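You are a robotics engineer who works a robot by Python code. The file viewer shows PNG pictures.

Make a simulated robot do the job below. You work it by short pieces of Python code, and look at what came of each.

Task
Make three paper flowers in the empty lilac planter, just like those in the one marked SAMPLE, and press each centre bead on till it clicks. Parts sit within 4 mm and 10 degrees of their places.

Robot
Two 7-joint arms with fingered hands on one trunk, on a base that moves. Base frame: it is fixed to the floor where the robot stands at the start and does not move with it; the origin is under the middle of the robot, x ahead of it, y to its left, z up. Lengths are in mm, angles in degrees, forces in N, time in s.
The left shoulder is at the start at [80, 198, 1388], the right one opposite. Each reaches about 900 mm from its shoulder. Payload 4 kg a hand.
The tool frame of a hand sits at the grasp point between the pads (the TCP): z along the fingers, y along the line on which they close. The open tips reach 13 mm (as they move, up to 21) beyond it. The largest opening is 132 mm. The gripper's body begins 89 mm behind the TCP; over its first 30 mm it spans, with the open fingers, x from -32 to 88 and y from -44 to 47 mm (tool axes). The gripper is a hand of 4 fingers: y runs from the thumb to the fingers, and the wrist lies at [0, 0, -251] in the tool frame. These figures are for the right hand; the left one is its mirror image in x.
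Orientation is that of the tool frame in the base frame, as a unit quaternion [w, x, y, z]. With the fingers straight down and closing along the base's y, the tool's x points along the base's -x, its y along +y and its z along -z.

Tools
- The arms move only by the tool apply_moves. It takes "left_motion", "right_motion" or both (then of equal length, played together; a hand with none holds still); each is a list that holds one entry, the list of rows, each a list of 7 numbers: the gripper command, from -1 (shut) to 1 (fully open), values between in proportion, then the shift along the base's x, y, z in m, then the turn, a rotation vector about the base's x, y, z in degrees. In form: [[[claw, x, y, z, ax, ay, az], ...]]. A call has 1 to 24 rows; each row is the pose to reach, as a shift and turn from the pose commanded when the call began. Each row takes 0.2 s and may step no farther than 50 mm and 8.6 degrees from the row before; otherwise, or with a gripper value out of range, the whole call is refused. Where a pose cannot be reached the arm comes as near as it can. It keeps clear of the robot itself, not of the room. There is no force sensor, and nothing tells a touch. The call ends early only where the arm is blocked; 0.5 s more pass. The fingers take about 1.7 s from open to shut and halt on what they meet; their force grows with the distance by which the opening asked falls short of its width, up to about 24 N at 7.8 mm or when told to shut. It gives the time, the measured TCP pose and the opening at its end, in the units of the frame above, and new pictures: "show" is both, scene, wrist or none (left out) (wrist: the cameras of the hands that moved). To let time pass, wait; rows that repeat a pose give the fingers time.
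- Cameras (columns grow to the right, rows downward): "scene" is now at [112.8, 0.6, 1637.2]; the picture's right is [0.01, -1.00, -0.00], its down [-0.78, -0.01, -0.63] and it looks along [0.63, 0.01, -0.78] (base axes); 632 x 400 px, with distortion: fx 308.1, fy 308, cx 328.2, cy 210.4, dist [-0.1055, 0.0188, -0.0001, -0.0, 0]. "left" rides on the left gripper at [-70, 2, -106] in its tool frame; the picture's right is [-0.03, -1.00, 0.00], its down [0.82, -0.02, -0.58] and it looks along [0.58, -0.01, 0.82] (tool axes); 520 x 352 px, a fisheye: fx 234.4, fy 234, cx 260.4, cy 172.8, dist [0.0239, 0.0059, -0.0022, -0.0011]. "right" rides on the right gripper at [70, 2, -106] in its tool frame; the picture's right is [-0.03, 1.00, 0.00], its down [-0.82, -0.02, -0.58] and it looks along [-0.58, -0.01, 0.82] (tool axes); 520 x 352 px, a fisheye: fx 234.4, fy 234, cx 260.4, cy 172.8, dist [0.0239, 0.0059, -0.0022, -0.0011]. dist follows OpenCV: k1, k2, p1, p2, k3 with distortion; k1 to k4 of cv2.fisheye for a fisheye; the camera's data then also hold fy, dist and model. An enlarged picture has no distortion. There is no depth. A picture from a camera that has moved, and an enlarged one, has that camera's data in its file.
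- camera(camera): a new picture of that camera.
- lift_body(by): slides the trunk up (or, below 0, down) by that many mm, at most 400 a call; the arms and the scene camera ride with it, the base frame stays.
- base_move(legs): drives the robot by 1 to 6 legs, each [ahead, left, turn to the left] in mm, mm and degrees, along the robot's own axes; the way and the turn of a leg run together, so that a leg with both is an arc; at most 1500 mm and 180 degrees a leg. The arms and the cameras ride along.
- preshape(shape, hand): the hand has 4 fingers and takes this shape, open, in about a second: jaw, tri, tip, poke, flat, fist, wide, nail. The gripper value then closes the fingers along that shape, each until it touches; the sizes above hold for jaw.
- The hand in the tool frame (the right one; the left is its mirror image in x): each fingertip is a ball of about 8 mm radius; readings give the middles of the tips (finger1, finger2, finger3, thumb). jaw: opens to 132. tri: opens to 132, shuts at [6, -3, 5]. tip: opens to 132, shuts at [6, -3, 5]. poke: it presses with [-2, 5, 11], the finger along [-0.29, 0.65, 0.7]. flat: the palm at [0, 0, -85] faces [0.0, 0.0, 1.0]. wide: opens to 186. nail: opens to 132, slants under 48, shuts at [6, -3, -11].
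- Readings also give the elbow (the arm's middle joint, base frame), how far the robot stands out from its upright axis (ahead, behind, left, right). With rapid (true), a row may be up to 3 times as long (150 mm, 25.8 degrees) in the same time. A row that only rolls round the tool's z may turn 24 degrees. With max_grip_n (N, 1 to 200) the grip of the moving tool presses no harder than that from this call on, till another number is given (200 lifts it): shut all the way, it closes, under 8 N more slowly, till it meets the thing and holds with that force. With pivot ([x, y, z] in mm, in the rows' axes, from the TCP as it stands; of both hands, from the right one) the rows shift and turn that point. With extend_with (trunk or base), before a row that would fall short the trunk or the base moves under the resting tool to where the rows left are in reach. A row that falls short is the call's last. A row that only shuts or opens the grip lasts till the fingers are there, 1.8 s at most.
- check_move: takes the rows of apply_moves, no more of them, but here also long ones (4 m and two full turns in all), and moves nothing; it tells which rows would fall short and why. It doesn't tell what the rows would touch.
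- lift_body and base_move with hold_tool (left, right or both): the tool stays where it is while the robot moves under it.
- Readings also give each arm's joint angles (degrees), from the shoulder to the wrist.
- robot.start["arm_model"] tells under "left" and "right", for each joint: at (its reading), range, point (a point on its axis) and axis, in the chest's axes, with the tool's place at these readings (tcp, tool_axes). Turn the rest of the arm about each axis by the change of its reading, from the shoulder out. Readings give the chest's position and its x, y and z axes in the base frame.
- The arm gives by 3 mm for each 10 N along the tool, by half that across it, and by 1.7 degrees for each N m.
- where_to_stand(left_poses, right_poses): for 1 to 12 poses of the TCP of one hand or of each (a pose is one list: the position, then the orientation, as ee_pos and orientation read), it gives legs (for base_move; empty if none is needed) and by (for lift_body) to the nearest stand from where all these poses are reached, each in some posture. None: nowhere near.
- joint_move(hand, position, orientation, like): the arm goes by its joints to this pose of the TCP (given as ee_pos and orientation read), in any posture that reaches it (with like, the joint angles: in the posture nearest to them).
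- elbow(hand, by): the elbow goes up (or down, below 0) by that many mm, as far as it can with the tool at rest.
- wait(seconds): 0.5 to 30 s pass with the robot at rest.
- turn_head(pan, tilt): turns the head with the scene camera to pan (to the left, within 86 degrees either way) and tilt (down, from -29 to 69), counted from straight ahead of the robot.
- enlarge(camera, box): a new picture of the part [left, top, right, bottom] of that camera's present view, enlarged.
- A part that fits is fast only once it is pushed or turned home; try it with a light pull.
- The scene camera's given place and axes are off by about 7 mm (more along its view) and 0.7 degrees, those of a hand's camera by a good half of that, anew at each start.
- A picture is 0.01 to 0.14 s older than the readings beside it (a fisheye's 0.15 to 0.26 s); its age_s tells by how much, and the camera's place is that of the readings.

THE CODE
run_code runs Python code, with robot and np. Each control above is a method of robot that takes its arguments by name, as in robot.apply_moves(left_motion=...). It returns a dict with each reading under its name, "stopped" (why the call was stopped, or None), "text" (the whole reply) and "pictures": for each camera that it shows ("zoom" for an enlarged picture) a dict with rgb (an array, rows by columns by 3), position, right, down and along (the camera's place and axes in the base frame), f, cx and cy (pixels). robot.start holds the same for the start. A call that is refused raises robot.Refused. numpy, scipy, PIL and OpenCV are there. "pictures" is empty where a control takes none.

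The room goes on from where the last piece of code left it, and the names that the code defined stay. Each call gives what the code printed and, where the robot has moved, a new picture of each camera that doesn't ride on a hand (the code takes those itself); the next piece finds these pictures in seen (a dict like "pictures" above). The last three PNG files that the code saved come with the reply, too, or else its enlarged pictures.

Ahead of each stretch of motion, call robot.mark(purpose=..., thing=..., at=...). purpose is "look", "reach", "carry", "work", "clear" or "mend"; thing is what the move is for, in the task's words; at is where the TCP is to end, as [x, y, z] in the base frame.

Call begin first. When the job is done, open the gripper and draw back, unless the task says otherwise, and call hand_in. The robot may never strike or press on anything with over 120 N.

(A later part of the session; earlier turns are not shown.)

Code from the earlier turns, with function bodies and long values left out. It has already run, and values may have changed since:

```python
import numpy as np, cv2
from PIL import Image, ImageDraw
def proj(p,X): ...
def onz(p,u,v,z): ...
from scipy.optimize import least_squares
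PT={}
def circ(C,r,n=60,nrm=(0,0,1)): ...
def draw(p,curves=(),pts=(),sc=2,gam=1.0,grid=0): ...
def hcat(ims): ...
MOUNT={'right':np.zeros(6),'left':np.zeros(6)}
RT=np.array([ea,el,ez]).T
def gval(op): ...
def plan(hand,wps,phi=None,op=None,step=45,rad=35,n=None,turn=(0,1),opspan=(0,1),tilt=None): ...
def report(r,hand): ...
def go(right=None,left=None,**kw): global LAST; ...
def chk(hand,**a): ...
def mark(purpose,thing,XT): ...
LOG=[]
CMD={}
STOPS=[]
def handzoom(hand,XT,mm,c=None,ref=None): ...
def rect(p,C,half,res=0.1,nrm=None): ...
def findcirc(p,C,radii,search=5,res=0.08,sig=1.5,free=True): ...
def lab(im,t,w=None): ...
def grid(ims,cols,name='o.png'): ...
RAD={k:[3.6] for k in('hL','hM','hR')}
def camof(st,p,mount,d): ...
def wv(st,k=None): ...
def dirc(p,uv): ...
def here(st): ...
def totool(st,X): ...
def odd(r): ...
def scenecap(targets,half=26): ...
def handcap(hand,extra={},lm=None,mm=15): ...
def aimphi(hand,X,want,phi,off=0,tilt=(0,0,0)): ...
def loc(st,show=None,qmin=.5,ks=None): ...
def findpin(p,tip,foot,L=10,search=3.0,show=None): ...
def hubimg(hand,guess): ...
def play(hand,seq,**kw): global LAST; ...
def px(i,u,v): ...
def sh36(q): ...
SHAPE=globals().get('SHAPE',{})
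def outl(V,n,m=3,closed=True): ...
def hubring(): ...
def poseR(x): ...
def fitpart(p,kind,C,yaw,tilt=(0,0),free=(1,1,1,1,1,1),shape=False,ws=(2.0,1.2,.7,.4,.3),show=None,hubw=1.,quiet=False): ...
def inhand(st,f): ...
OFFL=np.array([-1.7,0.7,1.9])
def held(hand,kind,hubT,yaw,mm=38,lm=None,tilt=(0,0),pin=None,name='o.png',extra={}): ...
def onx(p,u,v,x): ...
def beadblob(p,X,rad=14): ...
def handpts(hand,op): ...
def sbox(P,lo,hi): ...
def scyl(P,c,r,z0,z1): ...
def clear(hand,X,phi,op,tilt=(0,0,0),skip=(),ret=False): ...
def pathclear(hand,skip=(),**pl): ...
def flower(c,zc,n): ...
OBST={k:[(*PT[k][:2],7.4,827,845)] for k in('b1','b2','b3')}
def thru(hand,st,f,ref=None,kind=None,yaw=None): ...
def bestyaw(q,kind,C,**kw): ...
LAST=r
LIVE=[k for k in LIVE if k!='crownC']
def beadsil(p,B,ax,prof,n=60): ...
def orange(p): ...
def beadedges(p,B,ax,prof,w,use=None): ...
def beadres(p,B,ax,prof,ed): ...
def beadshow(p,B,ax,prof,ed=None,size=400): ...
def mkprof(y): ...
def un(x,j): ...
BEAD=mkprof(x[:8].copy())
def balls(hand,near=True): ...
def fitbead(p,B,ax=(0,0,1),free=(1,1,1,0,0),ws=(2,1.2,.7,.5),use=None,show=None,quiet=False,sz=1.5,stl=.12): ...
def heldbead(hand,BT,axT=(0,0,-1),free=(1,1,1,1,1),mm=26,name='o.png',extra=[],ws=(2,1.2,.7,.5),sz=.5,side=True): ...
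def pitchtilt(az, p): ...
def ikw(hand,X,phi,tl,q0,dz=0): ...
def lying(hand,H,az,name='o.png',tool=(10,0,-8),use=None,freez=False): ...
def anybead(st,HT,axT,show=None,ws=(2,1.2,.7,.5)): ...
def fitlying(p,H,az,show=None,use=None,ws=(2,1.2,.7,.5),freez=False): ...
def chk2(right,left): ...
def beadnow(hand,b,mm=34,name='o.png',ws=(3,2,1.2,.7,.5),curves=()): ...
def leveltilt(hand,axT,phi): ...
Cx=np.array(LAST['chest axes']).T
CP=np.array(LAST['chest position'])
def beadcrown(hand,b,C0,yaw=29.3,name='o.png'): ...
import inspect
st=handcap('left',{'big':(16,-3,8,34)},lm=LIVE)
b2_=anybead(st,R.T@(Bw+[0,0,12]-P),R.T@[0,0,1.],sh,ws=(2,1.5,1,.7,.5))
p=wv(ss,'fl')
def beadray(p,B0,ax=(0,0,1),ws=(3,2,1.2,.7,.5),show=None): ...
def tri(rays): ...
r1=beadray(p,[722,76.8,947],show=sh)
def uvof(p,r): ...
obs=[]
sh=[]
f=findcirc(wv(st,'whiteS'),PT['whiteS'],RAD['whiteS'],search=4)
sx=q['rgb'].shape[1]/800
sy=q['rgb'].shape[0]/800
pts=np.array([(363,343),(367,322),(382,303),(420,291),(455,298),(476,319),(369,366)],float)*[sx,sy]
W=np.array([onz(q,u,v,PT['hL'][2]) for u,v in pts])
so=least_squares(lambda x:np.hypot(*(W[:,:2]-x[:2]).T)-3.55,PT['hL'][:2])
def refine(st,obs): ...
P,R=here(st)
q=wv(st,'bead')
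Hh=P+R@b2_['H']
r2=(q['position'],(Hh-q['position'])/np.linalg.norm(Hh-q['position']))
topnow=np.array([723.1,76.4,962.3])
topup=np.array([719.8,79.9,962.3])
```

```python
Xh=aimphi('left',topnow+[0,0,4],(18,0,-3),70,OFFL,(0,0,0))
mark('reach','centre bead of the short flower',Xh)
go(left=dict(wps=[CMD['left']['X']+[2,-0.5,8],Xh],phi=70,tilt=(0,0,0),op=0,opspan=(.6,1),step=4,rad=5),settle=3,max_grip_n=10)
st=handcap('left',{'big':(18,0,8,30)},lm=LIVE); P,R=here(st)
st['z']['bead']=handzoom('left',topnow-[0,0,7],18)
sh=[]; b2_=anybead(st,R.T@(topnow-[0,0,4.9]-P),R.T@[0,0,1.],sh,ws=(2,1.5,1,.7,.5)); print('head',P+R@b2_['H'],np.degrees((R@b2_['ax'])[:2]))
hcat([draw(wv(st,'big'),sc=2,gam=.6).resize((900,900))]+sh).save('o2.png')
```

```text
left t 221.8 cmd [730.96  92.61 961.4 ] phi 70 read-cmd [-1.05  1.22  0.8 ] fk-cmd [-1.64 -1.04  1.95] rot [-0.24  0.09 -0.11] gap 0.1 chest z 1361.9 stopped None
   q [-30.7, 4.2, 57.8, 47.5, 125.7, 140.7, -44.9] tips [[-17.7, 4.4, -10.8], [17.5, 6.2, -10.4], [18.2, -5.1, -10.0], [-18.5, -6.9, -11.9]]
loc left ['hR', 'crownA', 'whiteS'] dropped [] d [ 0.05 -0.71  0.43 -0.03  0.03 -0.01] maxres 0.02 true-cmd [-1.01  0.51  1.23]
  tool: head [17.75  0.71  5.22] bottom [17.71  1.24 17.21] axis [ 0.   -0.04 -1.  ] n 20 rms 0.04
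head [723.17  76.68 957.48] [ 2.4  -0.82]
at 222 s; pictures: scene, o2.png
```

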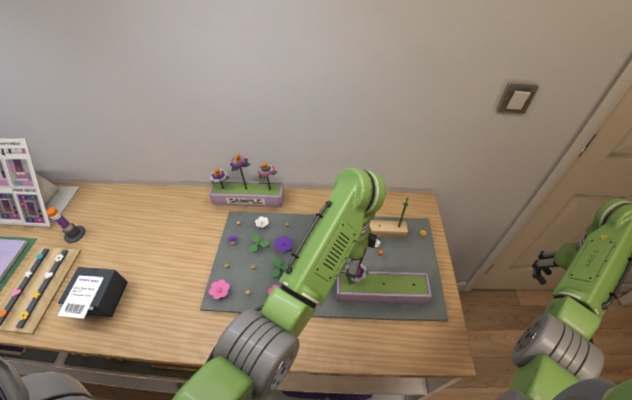

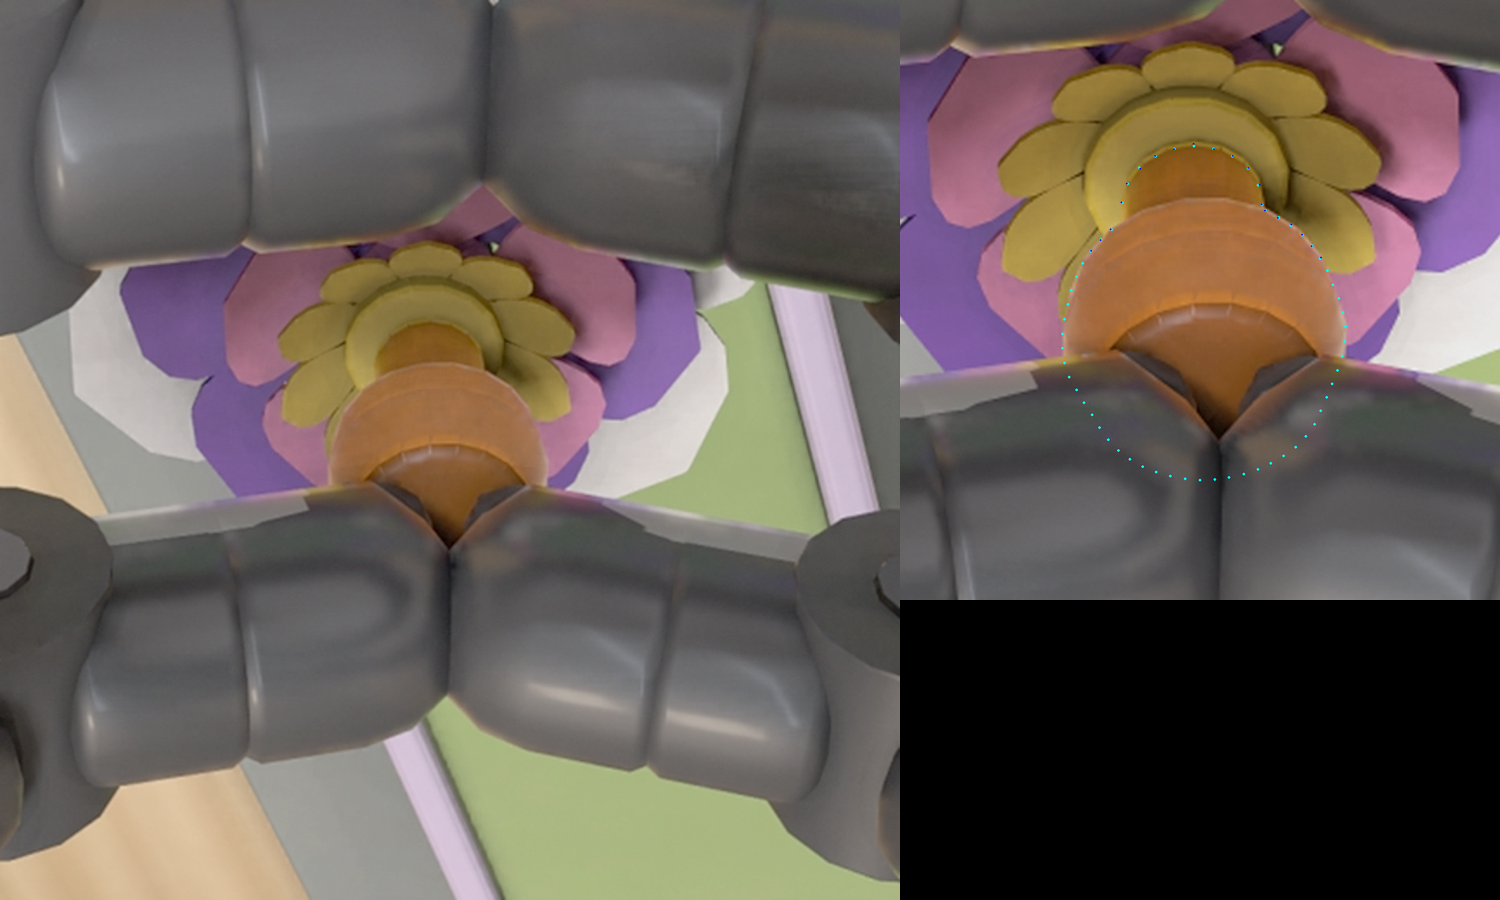

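```python
stA=st; bA=b2_
fCA=fitpart(wv(st,'big'),'C',np.array([722.5,77.0,944.6]),29.3,tilt=(2,2),free=(1,1,1,0,0,0),hubw=.3,ws=(1,.7,.4,.3))
X0=CMD['left']['X'].copy(); sft=np.array([-3.4,3.3,0])
seq=[X0+[0,0,-3],X0+[0,0,-4.2],X0+sft*.6+[0,0,-4.8],X0+sft+[0,0,-5.5],X0+sft+[0,0,-9],X0+sft+[0,0,-12.5],X0+sft+[0,0,-12.5],X0+sft+[0,0,-12.5]]
mark('work','centre bead of the short flower',seq[-1])
play('left',[(x,70,0) for x in seq])
st=handcap('left',{'big':(18,0,4,30)},lm=LIVE); P,R=here(st)
st['z']['bead']=handzoom('left',topup-[0,0,9],18)
sh=[]; b2_=anybead(st,np.array([17.8,.7,0.5]),R.T@[0,0,1.],sh,ws=(2,1.5,1,.7,.5)); print('head',P+R@b2_['H'],np.degrees((R@b2_['ax'])[:2]))
hcat([draw(wv(st,'big'),sc=2,gam=.6).resize((900,900))]+sh).save('o2.png')
```

```text
C hub [724.31  81.82 951.88] tilt [2. 2.] yaw 29.3 q 0.57
left t 223.5 cmd [727.56  95.91 948.9 ] phi 70 read-cmd [0.69 0.04 9.7 ] fk-cmd [-2.07 -0.17  9.65] rot [-0.82 -0.3   0.05] gap 0.1 chest z 1361.6 stopped None
   q [-30.2, 3.3, 57.1, 49.0, 127.1, 139.6, -44.4] tips [[-17.3, 3.9, -11.5], [18.1, 6.2, -12.8], [17.6, -5.3, -11.7], [-18.5, -6.9, -11.9]]
loc left ['hR', 'crownA', 'whiteS'] dropped [] d [-0.72 -1.14  0.65 -0.04  0.04 -0.05] maxres 0.02 true-cmd [-0.03 -1.11 10.35]
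  tool: head [16.94  0.93  0.65] bottom [16.94  1.21 12.64] axis [-0.   -0.02 -1.  ] n 21 rms 0.02
head [720.86  79.21 958.75] [1.11 0.16]
at 224 s; pictures: scene, o2.png
```

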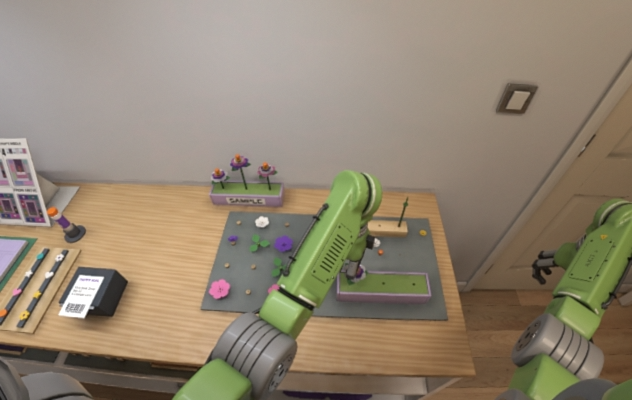

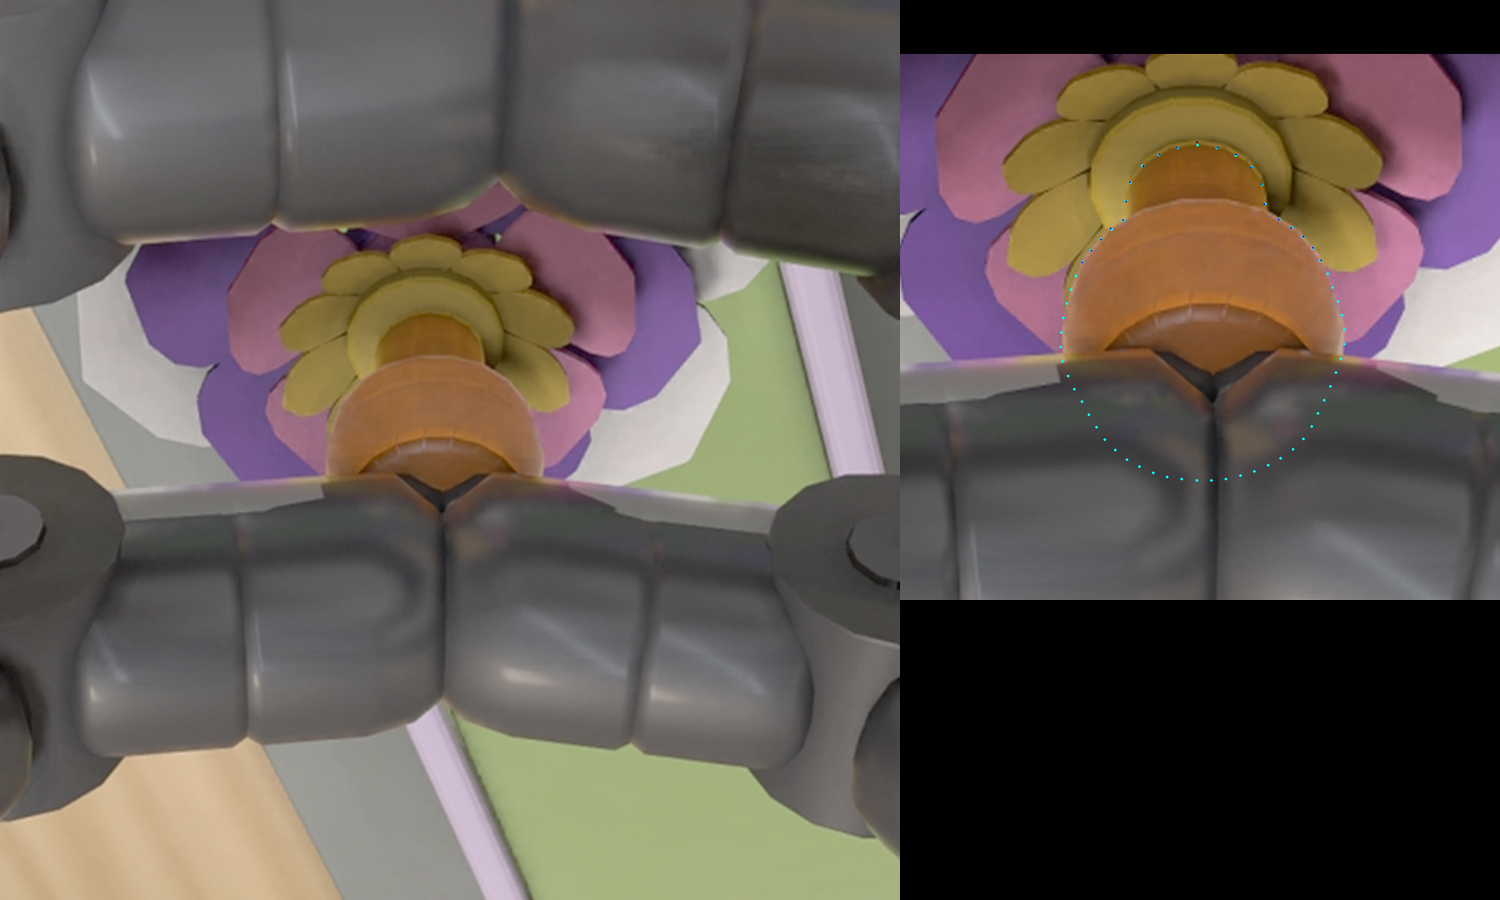

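```python
import dis
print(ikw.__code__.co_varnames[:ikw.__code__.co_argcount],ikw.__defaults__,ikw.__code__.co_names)
print(Cx,CP)
for h in('left','right'): print(h,[j['range'] for j in robot.start['arm_model'][h]['joints']] if 'joints' in robot.start['arm_model'][h] else robot.start['arm_model'][h].keys())
print(ikw('left',CMD['left']['X'],70,(0,0,0),LAST['left_joint angles'],0))
print(OBST.keys()); print({k:PT[k] for k in('colM','colL','tipM','tipL','stemM','stemL')})
for t,c,r in LOG[:22]: print(t,{h:(c[h]['X'].round(1).tolist(),round(c[h]['phi'],1),c[h]['op']) for h in c},r['right_shape'],r['left_shape'],r['chest position'][2],r['right_finger_gap'],r['left_finger_gap'])
```

```text
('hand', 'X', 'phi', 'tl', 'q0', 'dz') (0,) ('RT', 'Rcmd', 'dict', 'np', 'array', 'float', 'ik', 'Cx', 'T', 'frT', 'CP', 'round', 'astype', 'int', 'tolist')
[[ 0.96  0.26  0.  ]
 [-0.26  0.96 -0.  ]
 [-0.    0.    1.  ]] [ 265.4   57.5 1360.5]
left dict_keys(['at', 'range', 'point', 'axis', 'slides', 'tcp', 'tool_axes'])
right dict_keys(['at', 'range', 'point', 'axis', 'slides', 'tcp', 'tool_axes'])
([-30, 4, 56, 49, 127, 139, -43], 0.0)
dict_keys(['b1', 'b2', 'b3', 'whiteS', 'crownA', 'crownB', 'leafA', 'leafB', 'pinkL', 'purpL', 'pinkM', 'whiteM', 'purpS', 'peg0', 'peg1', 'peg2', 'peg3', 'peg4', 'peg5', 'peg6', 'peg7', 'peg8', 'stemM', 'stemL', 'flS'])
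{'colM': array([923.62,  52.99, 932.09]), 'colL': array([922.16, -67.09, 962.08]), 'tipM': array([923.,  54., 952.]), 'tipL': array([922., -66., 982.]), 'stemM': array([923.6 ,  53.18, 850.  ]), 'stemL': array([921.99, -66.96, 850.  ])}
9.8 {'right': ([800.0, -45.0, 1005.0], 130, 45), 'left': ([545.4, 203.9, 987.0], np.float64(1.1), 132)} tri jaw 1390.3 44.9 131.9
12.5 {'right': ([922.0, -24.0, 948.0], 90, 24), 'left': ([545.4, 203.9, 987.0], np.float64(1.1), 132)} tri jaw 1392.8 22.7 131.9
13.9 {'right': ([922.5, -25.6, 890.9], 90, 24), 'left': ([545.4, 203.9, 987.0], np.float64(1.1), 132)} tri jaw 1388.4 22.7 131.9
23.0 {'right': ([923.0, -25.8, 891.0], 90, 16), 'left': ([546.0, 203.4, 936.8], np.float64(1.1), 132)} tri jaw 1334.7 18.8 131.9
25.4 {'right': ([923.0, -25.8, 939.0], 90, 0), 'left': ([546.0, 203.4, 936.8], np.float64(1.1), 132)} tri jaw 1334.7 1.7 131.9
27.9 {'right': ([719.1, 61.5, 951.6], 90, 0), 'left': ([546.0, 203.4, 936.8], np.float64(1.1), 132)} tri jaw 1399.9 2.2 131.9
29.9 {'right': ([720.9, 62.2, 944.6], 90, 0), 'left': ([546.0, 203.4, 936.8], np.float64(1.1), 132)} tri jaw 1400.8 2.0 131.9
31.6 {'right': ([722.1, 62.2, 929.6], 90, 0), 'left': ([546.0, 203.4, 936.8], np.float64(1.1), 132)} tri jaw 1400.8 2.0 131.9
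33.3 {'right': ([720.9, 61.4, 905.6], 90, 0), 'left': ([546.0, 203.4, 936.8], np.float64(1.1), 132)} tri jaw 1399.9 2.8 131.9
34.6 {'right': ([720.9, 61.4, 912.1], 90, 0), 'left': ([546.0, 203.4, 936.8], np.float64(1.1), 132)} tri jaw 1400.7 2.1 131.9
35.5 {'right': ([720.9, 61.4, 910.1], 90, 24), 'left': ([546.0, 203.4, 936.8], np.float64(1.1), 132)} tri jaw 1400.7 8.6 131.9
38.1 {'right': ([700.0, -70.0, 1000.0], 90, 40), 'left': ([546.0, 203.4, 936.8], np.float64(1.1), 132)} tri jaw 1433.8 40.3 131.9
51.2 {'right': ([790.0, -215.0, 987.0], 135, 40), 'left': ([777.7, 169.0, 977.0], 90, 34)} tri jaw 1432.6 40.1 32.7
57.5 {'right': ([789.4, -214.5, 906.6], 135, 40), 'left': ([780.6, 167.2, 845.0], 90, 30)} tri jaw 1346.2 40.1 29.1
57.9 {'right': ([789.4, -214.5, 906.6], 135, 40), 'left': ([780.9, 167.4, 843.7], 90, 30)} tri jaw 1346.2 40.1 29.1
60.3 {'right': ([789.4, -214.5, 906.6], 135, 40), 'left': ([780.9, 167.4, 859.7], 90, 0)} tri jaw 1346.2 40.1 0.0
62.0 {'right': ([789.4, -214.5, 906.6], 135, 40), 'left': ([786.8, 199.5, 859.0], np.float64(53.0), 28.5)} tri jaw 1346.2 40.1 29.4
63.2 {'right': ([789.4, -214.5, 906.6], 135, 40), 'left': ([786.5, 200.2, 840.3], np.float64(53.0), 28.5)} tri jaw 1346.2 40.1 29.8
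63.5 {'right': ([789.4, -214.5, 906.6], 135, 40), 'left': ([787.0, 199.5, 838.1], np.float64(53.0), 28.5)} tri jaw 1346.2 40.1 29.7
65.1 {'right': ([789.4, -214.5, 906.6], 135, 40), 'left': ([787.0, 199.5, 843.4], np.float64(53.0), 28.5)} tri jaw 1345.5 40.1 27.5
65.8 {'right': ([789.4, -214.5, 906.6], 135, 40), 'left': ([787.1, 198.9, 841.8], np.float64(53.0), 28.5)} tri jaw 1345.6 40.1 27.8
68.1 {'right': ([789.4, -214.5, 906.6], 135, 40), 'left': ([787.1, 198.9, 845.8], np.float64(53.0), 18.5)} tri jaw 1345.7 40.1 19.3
at 224 s; pictures: none, as the robot has not moved
```

```python
for h in('left','right'): print(h,robot.start['arm_model'][h]['range'])
qL=LAST['left_joint angles']; qR=LAST['right_joint angles']
def tab(h,name,X,phis,dzs=(-90,-60,-30,0,30,60)):
    for ph in phis:
        print(h,name,ph,[ (lambda r:(1360+dz,r[0][3],r[0][5],round(r[1],1)))(ikw(h,np.array(X,float),ph,(0,0,0),qL if h=='left' else qR,dz)) for dz in dzs])
tab('left','hR 990',(718,-80,992),(60,90,120))
tab('left','hM 1020',(719,0,1022),(60,90))
tab('right','hR stem',(718,-98,985),(90,))
tab('right','hM stem',(719,-18,1015),(90,))
tab('right','stemM',(923,35,915),(90,))
tab('right','stemL',(922,-85,945),(90,))
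tab('left','leafB',(779,283,838),(60,))
tab('left','leafA',(858,360,838),(60,))
tab('left','pinkL',(703,440,838),(90,))
tab('left','whiteM',(935,360,838),(60,120))
tab('left','purpS',(872,445,838),(90,))
for t,c,r in LOG[22:60]: print(t,{h:(c[h]['X'].round(1).tolist(),round(float(c[h]['phi']),1),c[h]['op']) for h in ['left']},r['left_shape'],r['chest position'][2],r['left_finger_gap'])
```

```text
left [[-107.0, 107.0], [-66.0, 124.0], [-26.0, 95.0], [2.0, 147.0], [-164.0, 164.0], [-164.0, 164.0], [-172.0, 172.0]]
right [[-107.0, 107.0], [-66.0, 124.0], [-26.0, 95.0], [2.0, 147.0], [-164.0, 164.0], [-164.0, 164.0], [-172.0, 172.0]]
left hR 990 60 [(1270, 27, 146, 0.0), (1300, 30, 141, 0.0), (1330, 32, 137, 0.0), (1360, 33, 131, 0.0), (1390, 33, 125, 0.0), (1420, 32, 119, 0.0)]
left hR 990 90 [(1270, 30, 149, 0.0), (1300, 35, 145, 0.0), (1330, 36, 139, 0.0), (1360, 36, 133, 0.0), (1390, 36, 126, 0.0), (1420, 35, 120, 0.0)]
left hR 990 120 [(1270, 37, 155, 0.0), (1300, 39, 148, 0.0), (1330, 40, 141, 0.0), (1360, 39, 134, 0.0), (1390, 38, 127, 0.0), (1420, 37, 121, 0.0)]
left hM 1020 60 [(1270, 19, 155, 0.0), (1300, 25, 153, 0.0), (1330, 31, 150, 0.0), (1360, 36, 145, 0.0), (1390, 39, 140, 0.0), (1420, 41, 135, 0.0)]
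left hM 1020 90 [(1270, 23, 161, 0.0), (1300, 30, 158, 0.0), (1330, 37, 154, 0.0), (1360, 41, 150, 0.0), (1390, 44, 144, 0.0), (1420, 45, 137, 0.0)]
right hR stem 90 [(1270, 45, 162, 22.6), (1300, 45, 162, 0.8), (1330, 55, 162, 0.0), (1360, 64, 162, 0.0), (1390, 73, 161, 0.0), (1420, 79, 154, 0.0)]
right hM stem 90 [(1270, 43, 162, 42.5), (1300, 44, 162, 21.3), (1330, 45, 162, 0.0), (1360, 54, 162, 0.0), (1390, 64, 162, 0.0), (1420, 74, 162, 0.0)]
right stemM 90 [(1270, 34, 127, 0.0), (1300, 32, 120, 0.0), (1330, 29, 113, 0.0), (1360, 25, 104, 0.0), (1390, 19, 91, 2.6), (1420, 19, 86, 11.3)]
right stemL 90 [(1270, 37, 137, 0.0), (1300, 36, 130, 0.0), (1330, 34, 123, 0.0), (1360, 32, 116, 0.0), (1390, 29, 109, 0.0), (1420, 24, 99, 0.0)]
left leafB 60 [(1270, 46, 132, 0.0), (1300, 47, 127, 0.0), (1330, 47, 121, 0.0), (1360, 46, 114, 0.0), (1390, 44, 108, 0.0), (1420, 41, 101, 0.0)]
left leafA 60 [(1270, 33, 122, 0.0), (1300, 33, 116, 0.0), (1330, 32, 110, 0.0), (1360, 30, 103, 0.0), (1390, 28, 96, 0.0), (1420, 23, 86, 0.0)]
left pinkL 90 [(1270, 58, 138, 0.0), (1300, 59, 132, 0.0), (1330, 60, 126, 0.0), (1360, 59, 120, 0.0), (1390, 57, 113, 0.0), (1420, 54, 107, 0.0)]
left whiteM 60 [(1270, 19, 96, 0.9), (1300, 19, 92, 8.0), (1330, 19, 87, 16.2), (1360, 19, 83, 25.5), (1390, 19, 78, 35.8), (1420, 19, 74, 47.2)]
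left whiteM 120 [(1270, 19, 96, 1.0), (1300, 19, 92, 8.1), (1330, 19, 87, 16.2), (1360, 19, 83, 25.5), (1390, 19, 78, 35.8), (1420, 19, 74, 47.2)]
left purpS 90 [(1270, 31, 118, 0.0), (1300, 30, 112, 0.0), (1330, 28, 105, 0.0), (1360, 25, 97, 0.0), (1390, 21, 85, 0.0), (1420, 19, 77, 10.4)]
69.4 {'left': ([787.1, 198.9, 843.8], 53.0, 28)} jaw 1345.7 27.4
70.1 {'left': ([787.1, 198.9, 842.8], 53.0, 28)} jaw 1345.7 27.6
72.6 {'left': ([786.8, 199.4, 851.8], 53.0, 0)} jaw 1345.7 19.1
74.7 {'left': ([729.0, 74.6, 972.3], 59.5, 0)} jaw 1344.0 19.1
75.8 {'left': ([728.8, 75.1, 961.6], 59.5, 0)} jaw 1344.0 19.1
77.4 {'left': ([729.7, 75.1, 952.1], 59.5, 0)} jaw 1344.0 17.1
84.4 {'left': ([701.2, 205.9, 871.8], 85.0, 46)} jaw 1348.8 46.5
85.7 {'left': ([702.6, 206.4, 846.4], 85.0, 46)} jaw 1348.8 46.5
86.3 {'left': ([702.6, 205.2, 847.8], 85.0, 46)} jaw 1348.8 46.5
88.4 {'left': ([702.1, 205.3, 845.6], 85.0, 0)} jaw 1348.8 37.5
89.9 {'left': ([701.5, 205.3, 856.6], 85.0, 0)} jaw 1348.8 37.8
92.4 {'left': ([721.1, 79.1, 968.1], 85.0, 0)} jaw 1347.3 3.7
95.9 {'left': ([725.5, 152.2, 906.8], 85.0, 46)} nail 1347.3 42.7
97.4 {'left': ([726.6, 148.0, 849.6], 89.5, 48)} nail 1347.3 48.2
99.7 {'left': ([726.6, 162.0, 826.1], 89.5, 48)} nail 1347.3 48.2
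101.2 {'left': ([726.6, 147.5, 825.6], 89.5, 48)} nail 1347.3 48.2
103.7 {'left': ([726.6, 147.5, 840.6], 89.5, 48)} nail 1347.3 48.4
104.8 {'left': ([726.6, 147.5, 841.6], 89.5, 37)} nail 1347.3 34.4
106.7 {'left': ([726.6, 148.0, 825.1], 89.5, 37)} nail 1347.3 35.2
108.4 {'left': ([725.6, 161.0, 825.1], 89.5, 37)} nail 1347.3 35.2
109.9 {'left': ([728.1, 154.4, 825.1], 89.5, 48)} nail 1347.3 48.4
110.8 {'left': ([728.2, 152.8, 823.6], 80.9, 48)} nail 1348.1 48.4
113.3 {'left': ([728.2, 152.8, 830.6], 80.9, 0)} nail 1348.0 36.5
119.3 {'left': ([720.1, 80.9, 960.4], 83.5, 0)} nail 1347.6 0.2
121.3 {'left': ([735.0, 151.5, 858.0], 80.6, 55)} nail 1347.6 54.6
123.2 {'left': ([736.0, 150.8, 823.6], 81.3, 49)} nail 1347.6 32.4
124.6 {'left': ([736.0, 150.8, 832.1], 81.3, 49)} nail 1347.6 31.8
126.9 {'left': ([722.8, 79.8, 952.6], 81.3, 49)} nail 1346.5 32.3
128.0 {'left': ([723.5, 79.5, 941.6], 81.3, 49)} nail 1346.5 32.3
129.5 {'left': ([723.5, 79.5, 936.6], 81.3, 58)} nail 1346.5 57.6
131.8 {'left': ([857.6, 204.2, 854.0], 110.0, 38)} nail 1346.9 35.4
134.0 {'left': ([857.6, 203.2, 827.7], 110.0, 22)} nail 1346.9 22.9
137.2 {'left': ([722.2, 78.5, 945.8], 113.0, 22)} nail 1346.1 22.8
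138.3 {'left': ([721.7, 78.6, 934.8], 111.0, 22)} nail 1346.1 22.8
141.7 {'left': ([722.4, 79.6, 932.4], 109.6, 14)} nail 1346.1 20.3
142.8 {'left': ([722.0, 79.3, 935.6], 120.3, 14)} nail 1346.1 20.6
150.2 {'left': ([788.2, 37.9, 860.1], -0.6, 35)} nail 1348.4 34.5
151.5 {'left': ([781.8, 38.0, 830.3], -0.6, 35)} nail 1348.4 34.5
at 224 s; pictures: none, as the robot has not moved
```

```python
print(SHAPE); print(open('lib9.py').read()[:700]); print(OBST['leafB'],OBST['peg0'],OBST['stemM'],OBST['flS'])
cands=[(i,s['hand'],s['r']['time_s'],[k for k in s['z'] if k.startswith('leaf') or k=='big'],np.round(s['c']['X']).tolist()) for i,s in enumerate(STOPS) if s['hand']!='scene' and 50<s['r']['time_s']<78]
for c in cands: print(c)
ss=scenecap({k:PT[k] for k in ['leafA','leafB','pinkL','whiteM','purpS','purpL']},26); ss=loc(ss,ks=['leafA','leafB','pinkL','whiteM','purpL'])
grid([lab(Image.fromarray(rect(wv(ss,k),PT[k],42,.16)),k) for k in ['leafA','leafB','pinkL','whiteM','purpS','purpL']],3,'o2.png')
```

```text
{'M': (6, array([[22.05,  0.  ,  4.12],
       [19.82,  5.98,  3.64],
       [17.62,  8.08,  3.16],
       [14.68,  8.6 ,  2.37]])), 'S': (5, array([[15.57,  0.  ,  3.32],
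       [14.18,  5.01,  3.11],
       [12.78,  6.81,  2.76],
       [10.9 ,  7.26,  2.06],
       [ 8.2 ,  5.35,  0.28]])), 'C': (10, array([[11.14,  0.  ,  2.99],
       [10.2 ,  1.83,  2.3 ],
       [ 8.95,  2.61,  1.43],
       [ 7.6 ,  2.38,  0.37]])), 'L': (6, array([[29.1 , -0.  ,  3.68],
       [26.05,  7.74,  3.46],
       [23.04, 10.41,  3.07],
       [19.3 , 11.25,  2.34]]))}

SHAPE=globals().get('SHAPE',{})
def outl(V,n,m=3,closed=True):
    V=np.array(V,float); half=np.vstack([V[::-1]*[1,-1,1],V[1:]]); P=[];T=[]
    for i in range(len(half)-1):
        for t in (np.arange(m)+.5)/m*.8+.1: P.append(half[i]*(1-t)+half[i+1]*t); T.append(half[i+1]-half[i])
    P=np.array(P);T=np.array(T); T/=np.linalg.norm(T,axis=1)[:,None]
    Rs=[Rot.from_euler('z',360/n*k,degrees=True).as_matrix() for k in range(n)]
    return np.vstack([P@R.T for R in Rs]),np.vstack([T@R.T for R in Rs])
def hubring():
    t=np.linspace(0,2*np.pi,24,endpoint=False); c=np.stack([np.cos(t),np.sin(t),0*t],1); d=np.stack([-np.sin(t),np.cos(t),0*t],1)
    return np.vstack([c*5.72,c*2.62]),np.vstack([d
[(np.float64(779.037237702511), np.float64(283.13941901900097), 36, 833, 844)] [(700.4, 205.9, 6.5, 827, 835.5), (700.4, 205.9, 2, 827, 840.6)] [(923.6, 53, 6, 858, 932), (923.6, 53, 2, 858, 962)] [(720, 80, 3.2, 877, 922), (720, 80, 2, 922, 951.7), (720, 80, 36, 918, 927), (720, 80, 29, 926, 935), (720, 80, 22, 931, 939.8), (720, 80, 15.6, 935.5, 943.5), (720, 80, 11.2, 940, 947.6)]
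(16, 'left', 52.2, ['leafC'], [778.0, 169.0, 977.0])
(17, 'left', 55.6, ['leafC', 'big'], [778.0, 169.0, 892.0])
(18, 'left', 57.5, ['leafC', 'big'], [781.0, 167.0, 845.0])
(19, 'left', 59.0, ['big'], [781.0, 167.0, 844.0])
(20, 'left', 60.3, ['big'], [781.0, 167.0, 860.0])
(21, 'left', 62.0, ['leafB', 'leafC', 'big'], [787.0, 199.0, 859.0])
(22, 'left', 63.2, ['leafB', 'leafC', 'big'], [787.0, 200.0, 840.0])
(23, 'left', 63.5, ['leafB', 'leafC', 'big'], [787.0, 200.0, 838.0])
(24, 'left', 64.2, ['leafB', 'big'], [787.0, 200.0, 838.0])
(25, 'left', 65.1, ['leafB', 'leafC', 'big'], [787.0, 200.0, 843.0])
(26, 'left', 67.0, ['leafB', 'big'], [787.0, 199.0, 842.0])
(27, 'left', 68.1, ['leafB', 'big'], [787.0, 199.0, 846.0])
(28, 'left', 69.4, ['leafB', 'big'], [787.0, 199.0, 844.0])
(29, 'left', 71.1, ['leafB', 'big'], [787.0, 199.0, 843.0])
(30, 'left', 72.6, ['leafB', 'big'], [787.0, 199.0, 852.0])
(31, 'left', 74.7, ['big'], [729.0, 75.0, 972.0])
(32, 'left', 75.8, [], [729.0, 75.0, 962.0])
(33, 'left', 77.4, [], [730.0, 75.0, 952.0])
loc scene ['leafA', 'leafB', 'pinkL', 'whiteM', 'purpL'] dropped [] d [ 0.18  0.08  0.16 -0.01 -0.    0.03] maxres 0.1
at 224 s; pictures: o2.png
```

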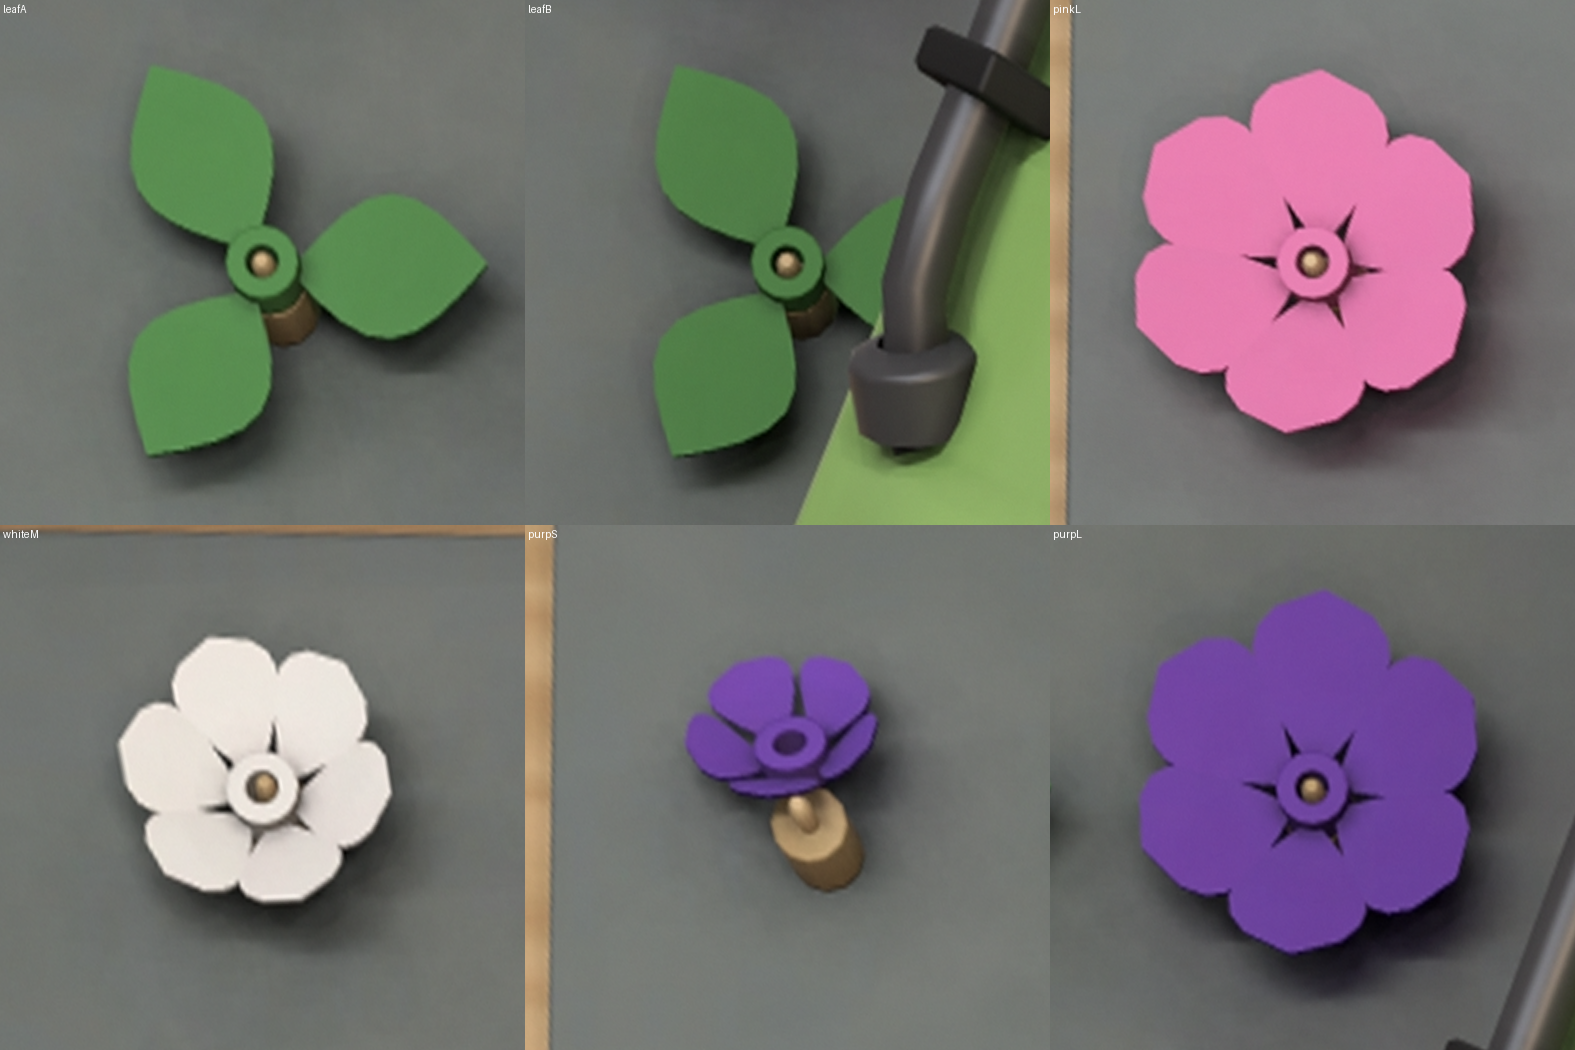

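```python
SHAPE['F']=(3,np.array([[36.2,0,-1.0],[30.5,6.2,-0.8],[25.0,10.5,-0.6],[20.5,11.6,-0.6],[15.5,10.0,-.8],[10.5,5.5,-1.2]]))
sh=[]
s21=STOPS[21]; p=wv(s21,'big')
f=fitpart(p,'F',PT['leafC'],23,free=(1,1,0,0,0,1),show=None); f=fitpart(p,'F',f['C'],f['yaw'],free=(1,1,0,0,0,1),shape=True,show=sh,ws=(1.5,1,.7,.4,.3))
SHAPE['F']=(3,f['V'])
fa=fitpart(wv(ss,'leafA'),'F',PT['leafA'],30,free=(1,1,0,0,0,1),show=sh,ws=(1.5,1,.7,.5))
fb=fitpart(wv(ss,'leafB'),'F',PT['leafB'],30,free=(1,1,0,0,0,1),ws=(1.5,1,.7,.5))
sh.append(draw(wv(STOPS[30],'big'),sc=1,gam=.7).resize((640,640)))
hcat(sh).save('o2.png')
for k,kind,y in(('pinkL','L',-2),('purpL','L',-2),('whiteM','M',15)): fitpart(wv(ss,k),kind,PT[k],y,free=(1,1,0,0,0,1),ws=(2,1.5,1,.7,.5))
```

```text
F hub [778.43 205.52 839.81] tilt [0. 0.] yaw 23.1 q 0.76
F hub [778.45 205.54 839.81] tilt [0. 0.] yaw 23.0 q 0.89
[[36.23, 0.0, 0.1], [29.81, 6.89, -0.45], [24.68, 10.54, -0.64], [20.58, 11.6, -0.94], [16.01, 10.82, -1.32], [9.86, 6.63, -1.82]]
F hub [857.93 360.39 839.79] tilt [0. 0.] yaw 29.4 q 0.99
F hub [779.06 283.16 839.78] tilt [0. 0.] yaw 29.5 q 0.89
L hub [702.71 439.49 839.79] tilt [0. 0.] yaw 54.5 q 0.96
L hub [856.87 282.35 839.79] tilt [0. 0.] yaw 54.4 q 0.93
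M hub [935.2  360.06 839.8 ] tilt [0. 0.] yaw 19.5 q 0.84
at 224 s; pictures: o2.png
```

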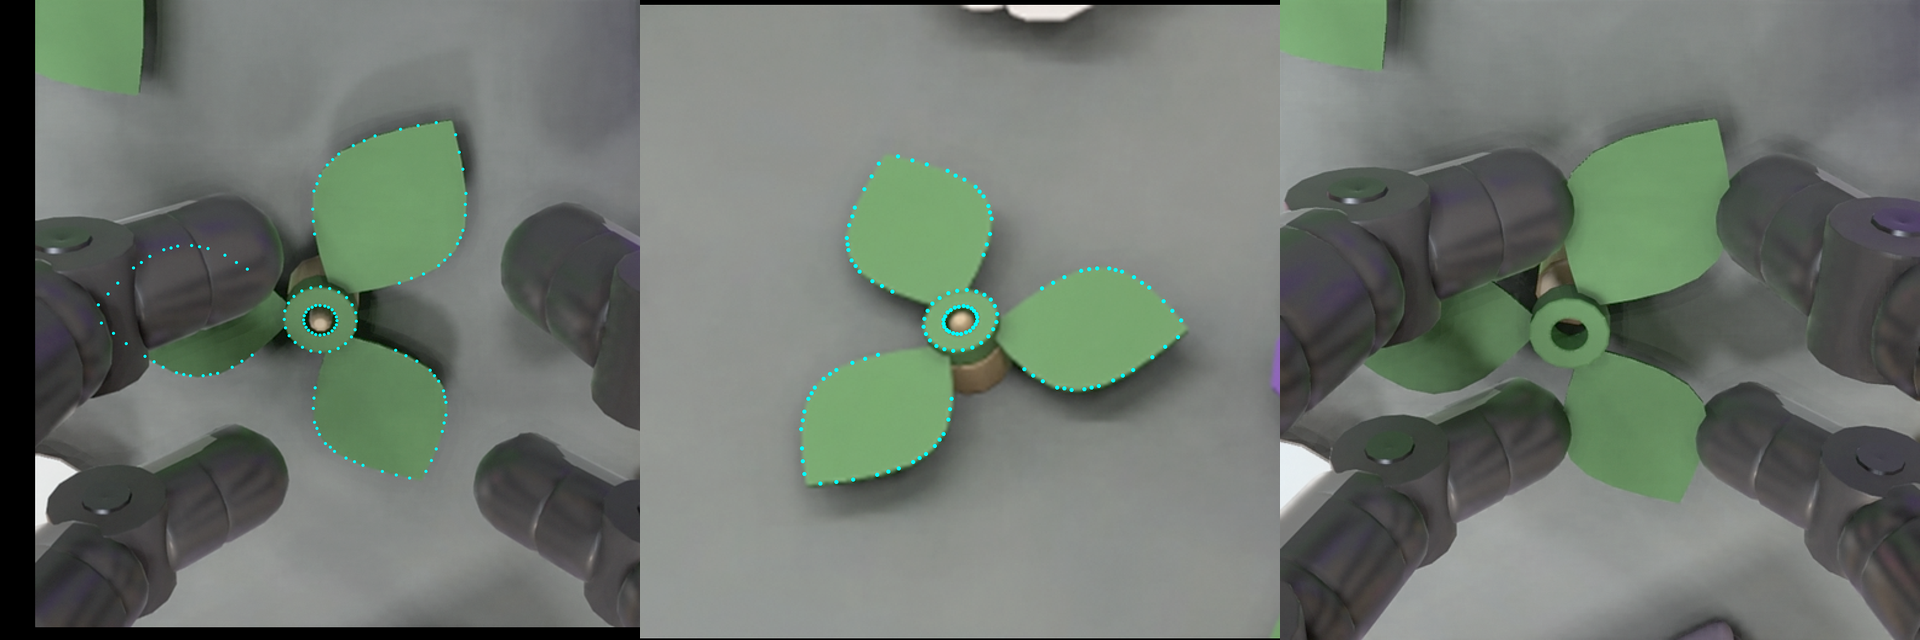

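```python
OBST['flS']=flower((720,80),922,6); OBST.pop('b3',None)
print(OBST['purpL'],OBST['pinkM'],OBST['leafA'])
for ph,y in((59.5,10),(119.5,-10),(-0.5,-10),(179.5,10)):
    X=aimphi('left',PT['leafB'],(0,y,-5.5),ph); print(ph,X.round(1)); clear('left',X,ph,29,skip=['leafB'])
OFFR=np.array([0.3,-1.7,-1.0])
Xs=aimphi('right',PT['colM']-[0,0,17],(18,0,-11),90); print(Xs); clear('right',Xs,90,23,skip=['stemM'])
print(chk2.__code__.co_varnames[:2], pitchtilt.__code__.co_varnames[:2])
```

```text
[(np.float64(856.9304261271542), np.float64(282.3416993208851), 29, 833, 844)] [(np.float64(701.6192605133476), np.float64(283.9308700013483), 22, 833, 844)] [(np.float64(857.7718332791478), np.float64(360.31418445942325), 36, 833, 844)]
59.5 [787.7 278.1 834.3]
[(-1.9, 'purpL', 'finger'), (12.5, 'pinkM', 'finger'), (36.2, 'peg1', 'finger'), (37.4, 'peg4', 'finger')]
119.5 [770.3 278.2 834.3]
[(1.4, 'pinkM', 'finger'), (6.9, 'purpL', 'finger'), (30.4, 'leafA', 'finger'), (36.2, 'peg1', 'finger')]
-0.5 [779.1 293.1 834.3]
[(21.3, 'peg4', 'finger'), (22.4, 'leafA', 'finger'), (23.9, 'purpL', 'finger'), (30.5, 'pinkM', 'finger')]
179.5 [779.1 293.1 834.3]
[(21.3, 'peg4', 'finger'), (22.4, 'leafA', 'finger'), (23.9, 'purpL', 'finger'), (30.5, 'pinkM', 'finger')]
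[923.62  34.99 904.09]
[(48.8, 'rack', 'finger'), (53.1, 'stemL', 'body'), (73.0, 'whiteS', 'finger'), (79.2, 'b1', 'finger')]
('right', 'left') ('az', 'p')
at 224 s; pictures: none, as the robot has not moved
```

```python
tab('left','hR 985',(718,-70,985),(-0.5,29.5),dzs=(-30,0,30,60))
tab('left','leafB',(779,293,834),(-0.5,),dzs=(-30,0,30,60))
X0=CMD['left']['X'].copy()
XLg=aimphi('left',PT['leafB'],(0,-10,-5.5),-0.5,OFFL); XLh=XLg+[0,0,22]
XRg=aimphi('right',PT['colM']-[0,0,17],(18,0,-11),90,OFFR); XRh=XRg+[0,-14,8]
print(XLh,XRh)
sv=dict(CMD['left']); CMD['left']=dict(sv,X=X0+[0,0,16])
plL=dict(wps=[X0+[0,0,40],np.array([760,230,950.]),XLh+[0,0,25],XLh],phi=-0.5,op=29,step=40,turn=(.15,.9),opspan=(.2,.7))
plR=dict(wps=[np.array([830,-200,1025.]),np.array([905,-20,1010.]),XRh+[0,0,50],XRh],phi=90,op=23,step=45,turn=(0,.8))
pathclear('left',**plL); pathclear('right',**plR); CMD['left']=sv
plR2=dict(wps=[np.array([790,-150,965.]),np.array([850,0,945.]),XRh+[0,-6,0]],phi=90,op=23,step=45,turn=(0,.8)); pathclear('right',**plR2)
```

```text
left hR 985 -0.5 [(1330, 25, 132, 0.0), (1360, 27, 127, 0.0), (1390, 28, 122, 0.0), (1420, 29, 117, 0.0)]
left hR 985 29.5 [(1330, 29, 134, 0.0), (1360, 31, 129, 0.0), (1390, 31, 124, 0.0), (1420, 31, 118, 0.0)]
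left leafB -0.5 [(1330, 40, 117, 0.0), (1360, 40, 111, 0.0), (1390, 39, 105, 0.0), (1420, 37, 99, 0.0)]
[780.82 292.44 854.38] [923.32  22.69 913.09]
12 rows; [(10.7, 'flS', 'finger', [728.0, 96.0, 968.0]), (14.6, 'leafB', 'finger', [781.0, 292.0, 854.0]), (30.9, 'purpL', 'finger', [781.0, 292.0, 854.0]), (34.0, 'leafA', 'finger', [781.0, 292.0, 854.0])]
15 rows; [(7.2, 'stemM', 'finger', [923.0, 23.0, 919.0]), (23.3, 'stemL', 'finger', [900.0, -32.0, 1006.0]), (59.3, 'rack', 'finger', [923.0, 23.0, 913.0]), (82.9, 'whiteS', 'finger', [923.0, 23.0, 913.0])]
14 rows; [(7.1, 'stemM', 'finger', [908.0, 13.0, 920.0]), (23.2, 'stemL', 'finger', [835.0, -41.0, 950.0]), (59.3, 'rack', 'finger', [923.0, 17.0, 913.0]), (80.4, 'flS', 'finger', [846.0, -16.0, 946.0])]
at 224 s; pictures: none, as the robot has not moved
```

```python
src='''
def plan2(hand,pre=(),post=(),n=None,**a):
    c0=CMD[hand]; rows=[[gval(op)]+[float(x) for x in RT@(np.array(X)-c0['X'])/1000]+[0.,0.,0.] for X,op in pre]
    c1=dict(c0,X=np.array(pre[-1][0],float),op=pre[-1][1]) if len(pre) else c0
    CMD[hand]=c1
    try: r2,e=plan(hand,n=None if n is None else n-len(pre)-len(post),**a)
    finally: CMD[hand]=c0
    s=RT@(c1['X']-c0['X'])/1000
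    rows+=[[r[0]]+[float(x) for x in np.array(r[1:4])+s]+r[4:] for r in r2]
    for X,op in post:
        rows.append([gval(op)]+[float(x) for x in RT@(np.array(X)-c0['X'])/1000]+rows[-1][4:]); e=dict(e,X=np.array(X,float),op=op)
    return rows,e
def go2(right=None,left=None,settle=3,dry=False,**kw):
    global LAST
    pl={h:a for h,a in(('right',right),('left',left)) if a is not None}
    N=max(len(plan2(h,**a)[0]) for h,a in pl.items())
    out={h:plan2(h,**{**a,'n':N}) for h,a in pl.items()}
    if dry: print(N,'rows',robot.check_move(**{h+'_motion':[o[0]] for h,o in out.items()})['text'].split('fingertips')[0][:600]); return
    r=robot.apply_moves(**{h+'_motion':[o[0]+[o[0][-1]]*min(settle,24-len(o[0]))] for h,o in out.items()},**kw); LAST=r
    for h,o in out.items(): CMD[h]=o[1]; report(r,h)
    LOG.append((r['time_s'],{h:dict(CMD[h]) for h in CMD},{k:v for k,v in r.items() if k!='pictures'}))
    if odd(r): print('   TEXT:',odd(r))
    return r
'''
open('lib12.py','w').write(src); exec(src)
XRh=XRg+[0,0,0]
plL=dict(pre=[(X0+[0,0,d],0) for d in(4.5,8,10.5,14)],wps=[X0+[0,0,42],np.array([760,230,950.]),XLh+[0,0,25],XLh],phi=-0.5,op=29,step=40,turn=(.15,.9),opspan=(.2,.7))
plR=dict(wps=[np.array([830,-200,1030.]),np.array([912,10,1020.]),XRh+[0,0,62],XRh],phi=90,op=26,step=45,turn=(0,.75))
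pathclear('right',**plR); go2(right=plR,left=plL,dry=True)
```

```text
16 rows; [(5.2, 'stemM', 'finger', [923.0, 37.0, 916.0]), (36.1, 'stemL', 'finger', [890.0, -47.0, 1023.0]), (51.3, 'rack', 'finger', [923.0, 37.0, 905.0]), (75.1, 'whiteS', 'finger', [923.0, 37.0, 905.0])]
16 rows every row is in reach
left
at 224 s; pictures: scene
```

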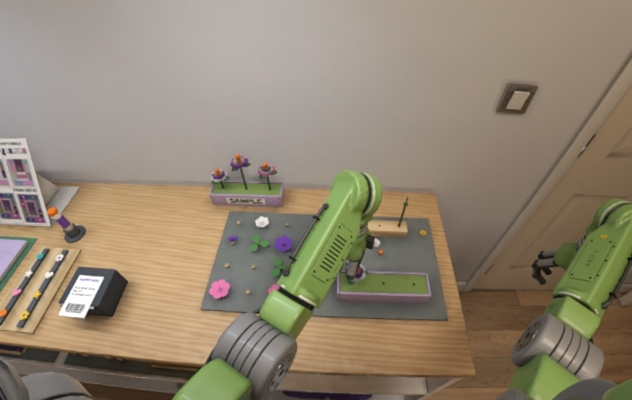

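```python
mark('reach','medium stem (right hand) and leaves (left hand, lifting off the bead)',XRh)
go2(right=plR,left=plL,settle=4)
LIVE=[k for k in LIVE]
sR=handcap('right',{'big':(18,0,-25,45),'tip':(18,0,-54,10),'col':(18,0,-28,12)},lm=LIVE)
sh=[]; r_,Xp=findpin(wv(sR,'tip'),PT['colM']+[0,0,29.7],PT['stemM'],show=sh); print('pin in tool',totool(sR,Xp),'known collar in tool',totool(sR,PT['colM']))
sL=handcap('left',{'big':(0,-10,16,42)},lm=LIVE); fL=fitpart(wv(sL,'big'),'F',PT['leafB'],29.5,free=(1,1,1,0,0,1),show=sh); inhand(sL,fL)
hcat([draw(wv(sR,'big'),[circ(PT['colM'],5.72)],sc=2,gam=.7).resize((800,800))]+sh).save('o2.png')
ss=scenecap({'fl':np.array([720,79,945.]),**{k:PT[k] for k in ['hM','hR','crownA','crownB','pinkL','whiteM']}},22); ss=loc(ss,ks=['hM','hR','crownA','crownB','pinkL','whiteM'])
sh=[]; r=beadray(wv(ss,'fl'),[720,80,945.4],show=sh); print('bead head at',r[0]+r[1]*(957.4-r[0][2])/r[1][2]); hcat([draw(wv(ss,'fl'),sc=2,gam=.8).resize((700,700))]+sh).save('o.png')
```

```text
right t 228.3 cmd [923.32  36.69 905.09] phi 90 read-cmd [ 1.57 -2.53 -0.89] fk-cmd [-0.76 -0.91  0.3 ] rot [ 0.09 -0.07  0.2 ] gap 24.8 chest z 1359.9 stopped None
   q [-8.2, 62.4, -8.3, 32.4, 147.4, 104.2, 156.4] tips [[18.0, 21.5, -9.7], [-18.3, 20.3, -9.6], [-18.2, -20.9, -10.9], [19.5, -21.4, -9.8]]
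left t 228.3 cmd [780.82 292.44 854.38] phi -0.5 read-cmd [-1.82  2.25  2.12] fk-cmd [-3.7   1.18  2.62] rot [0.   0.   0.25] gap 27.5 chest z 1359.9 stopped None
   q [-5.8, -0.6, 57.0, 36.7, 142.5, 113.8, -123.1] tips [[-17.9, 22.6, -11.4], [18.3, 23.8, -11.1], [18.2, -23.3, -11.0], [-17.8, -21.5, -10.9]]
loc right ['hM', 'hR', 'crownA'] dropped [] d [-0.    1.73  0.18  0.    0.01 -0.  ] maxres 0.04 true-cmd [ 1.57 -0.8  -0.71]
pin [923.68  53.98 961.79] q 0.98 dr 0.01
pin in tool [ 18.16  -1.12 -57.39] known collar in tool [ 17.13  -1.21 -27.69]
loc left ['pinkM', 'leafB', 'purpL', 'crownA', 'leafA'] dropped [] d [ 1.04 -1.4   0.65  0.04  0.05  0.01] maxres 0.03 true-cmd [-0.78  0.85  2.77]
F hub [779.04 283.15 839.69] tilt [0. 0.] yaw 29.4 q 0.9
  in tool [  0.93 -10.15  17.45] tilt 0.1 [ 0.  0. -1.]
loc scene ['hM', 'hR', 'crownA'] dropped [] d [ 0.23  0.17  0.   -0.   -0.01  0.01] maxres 0.05
bead head at [719.73  80.12 957.4 ]
at 228 s; pictures: scene, o2.png, o.png
```

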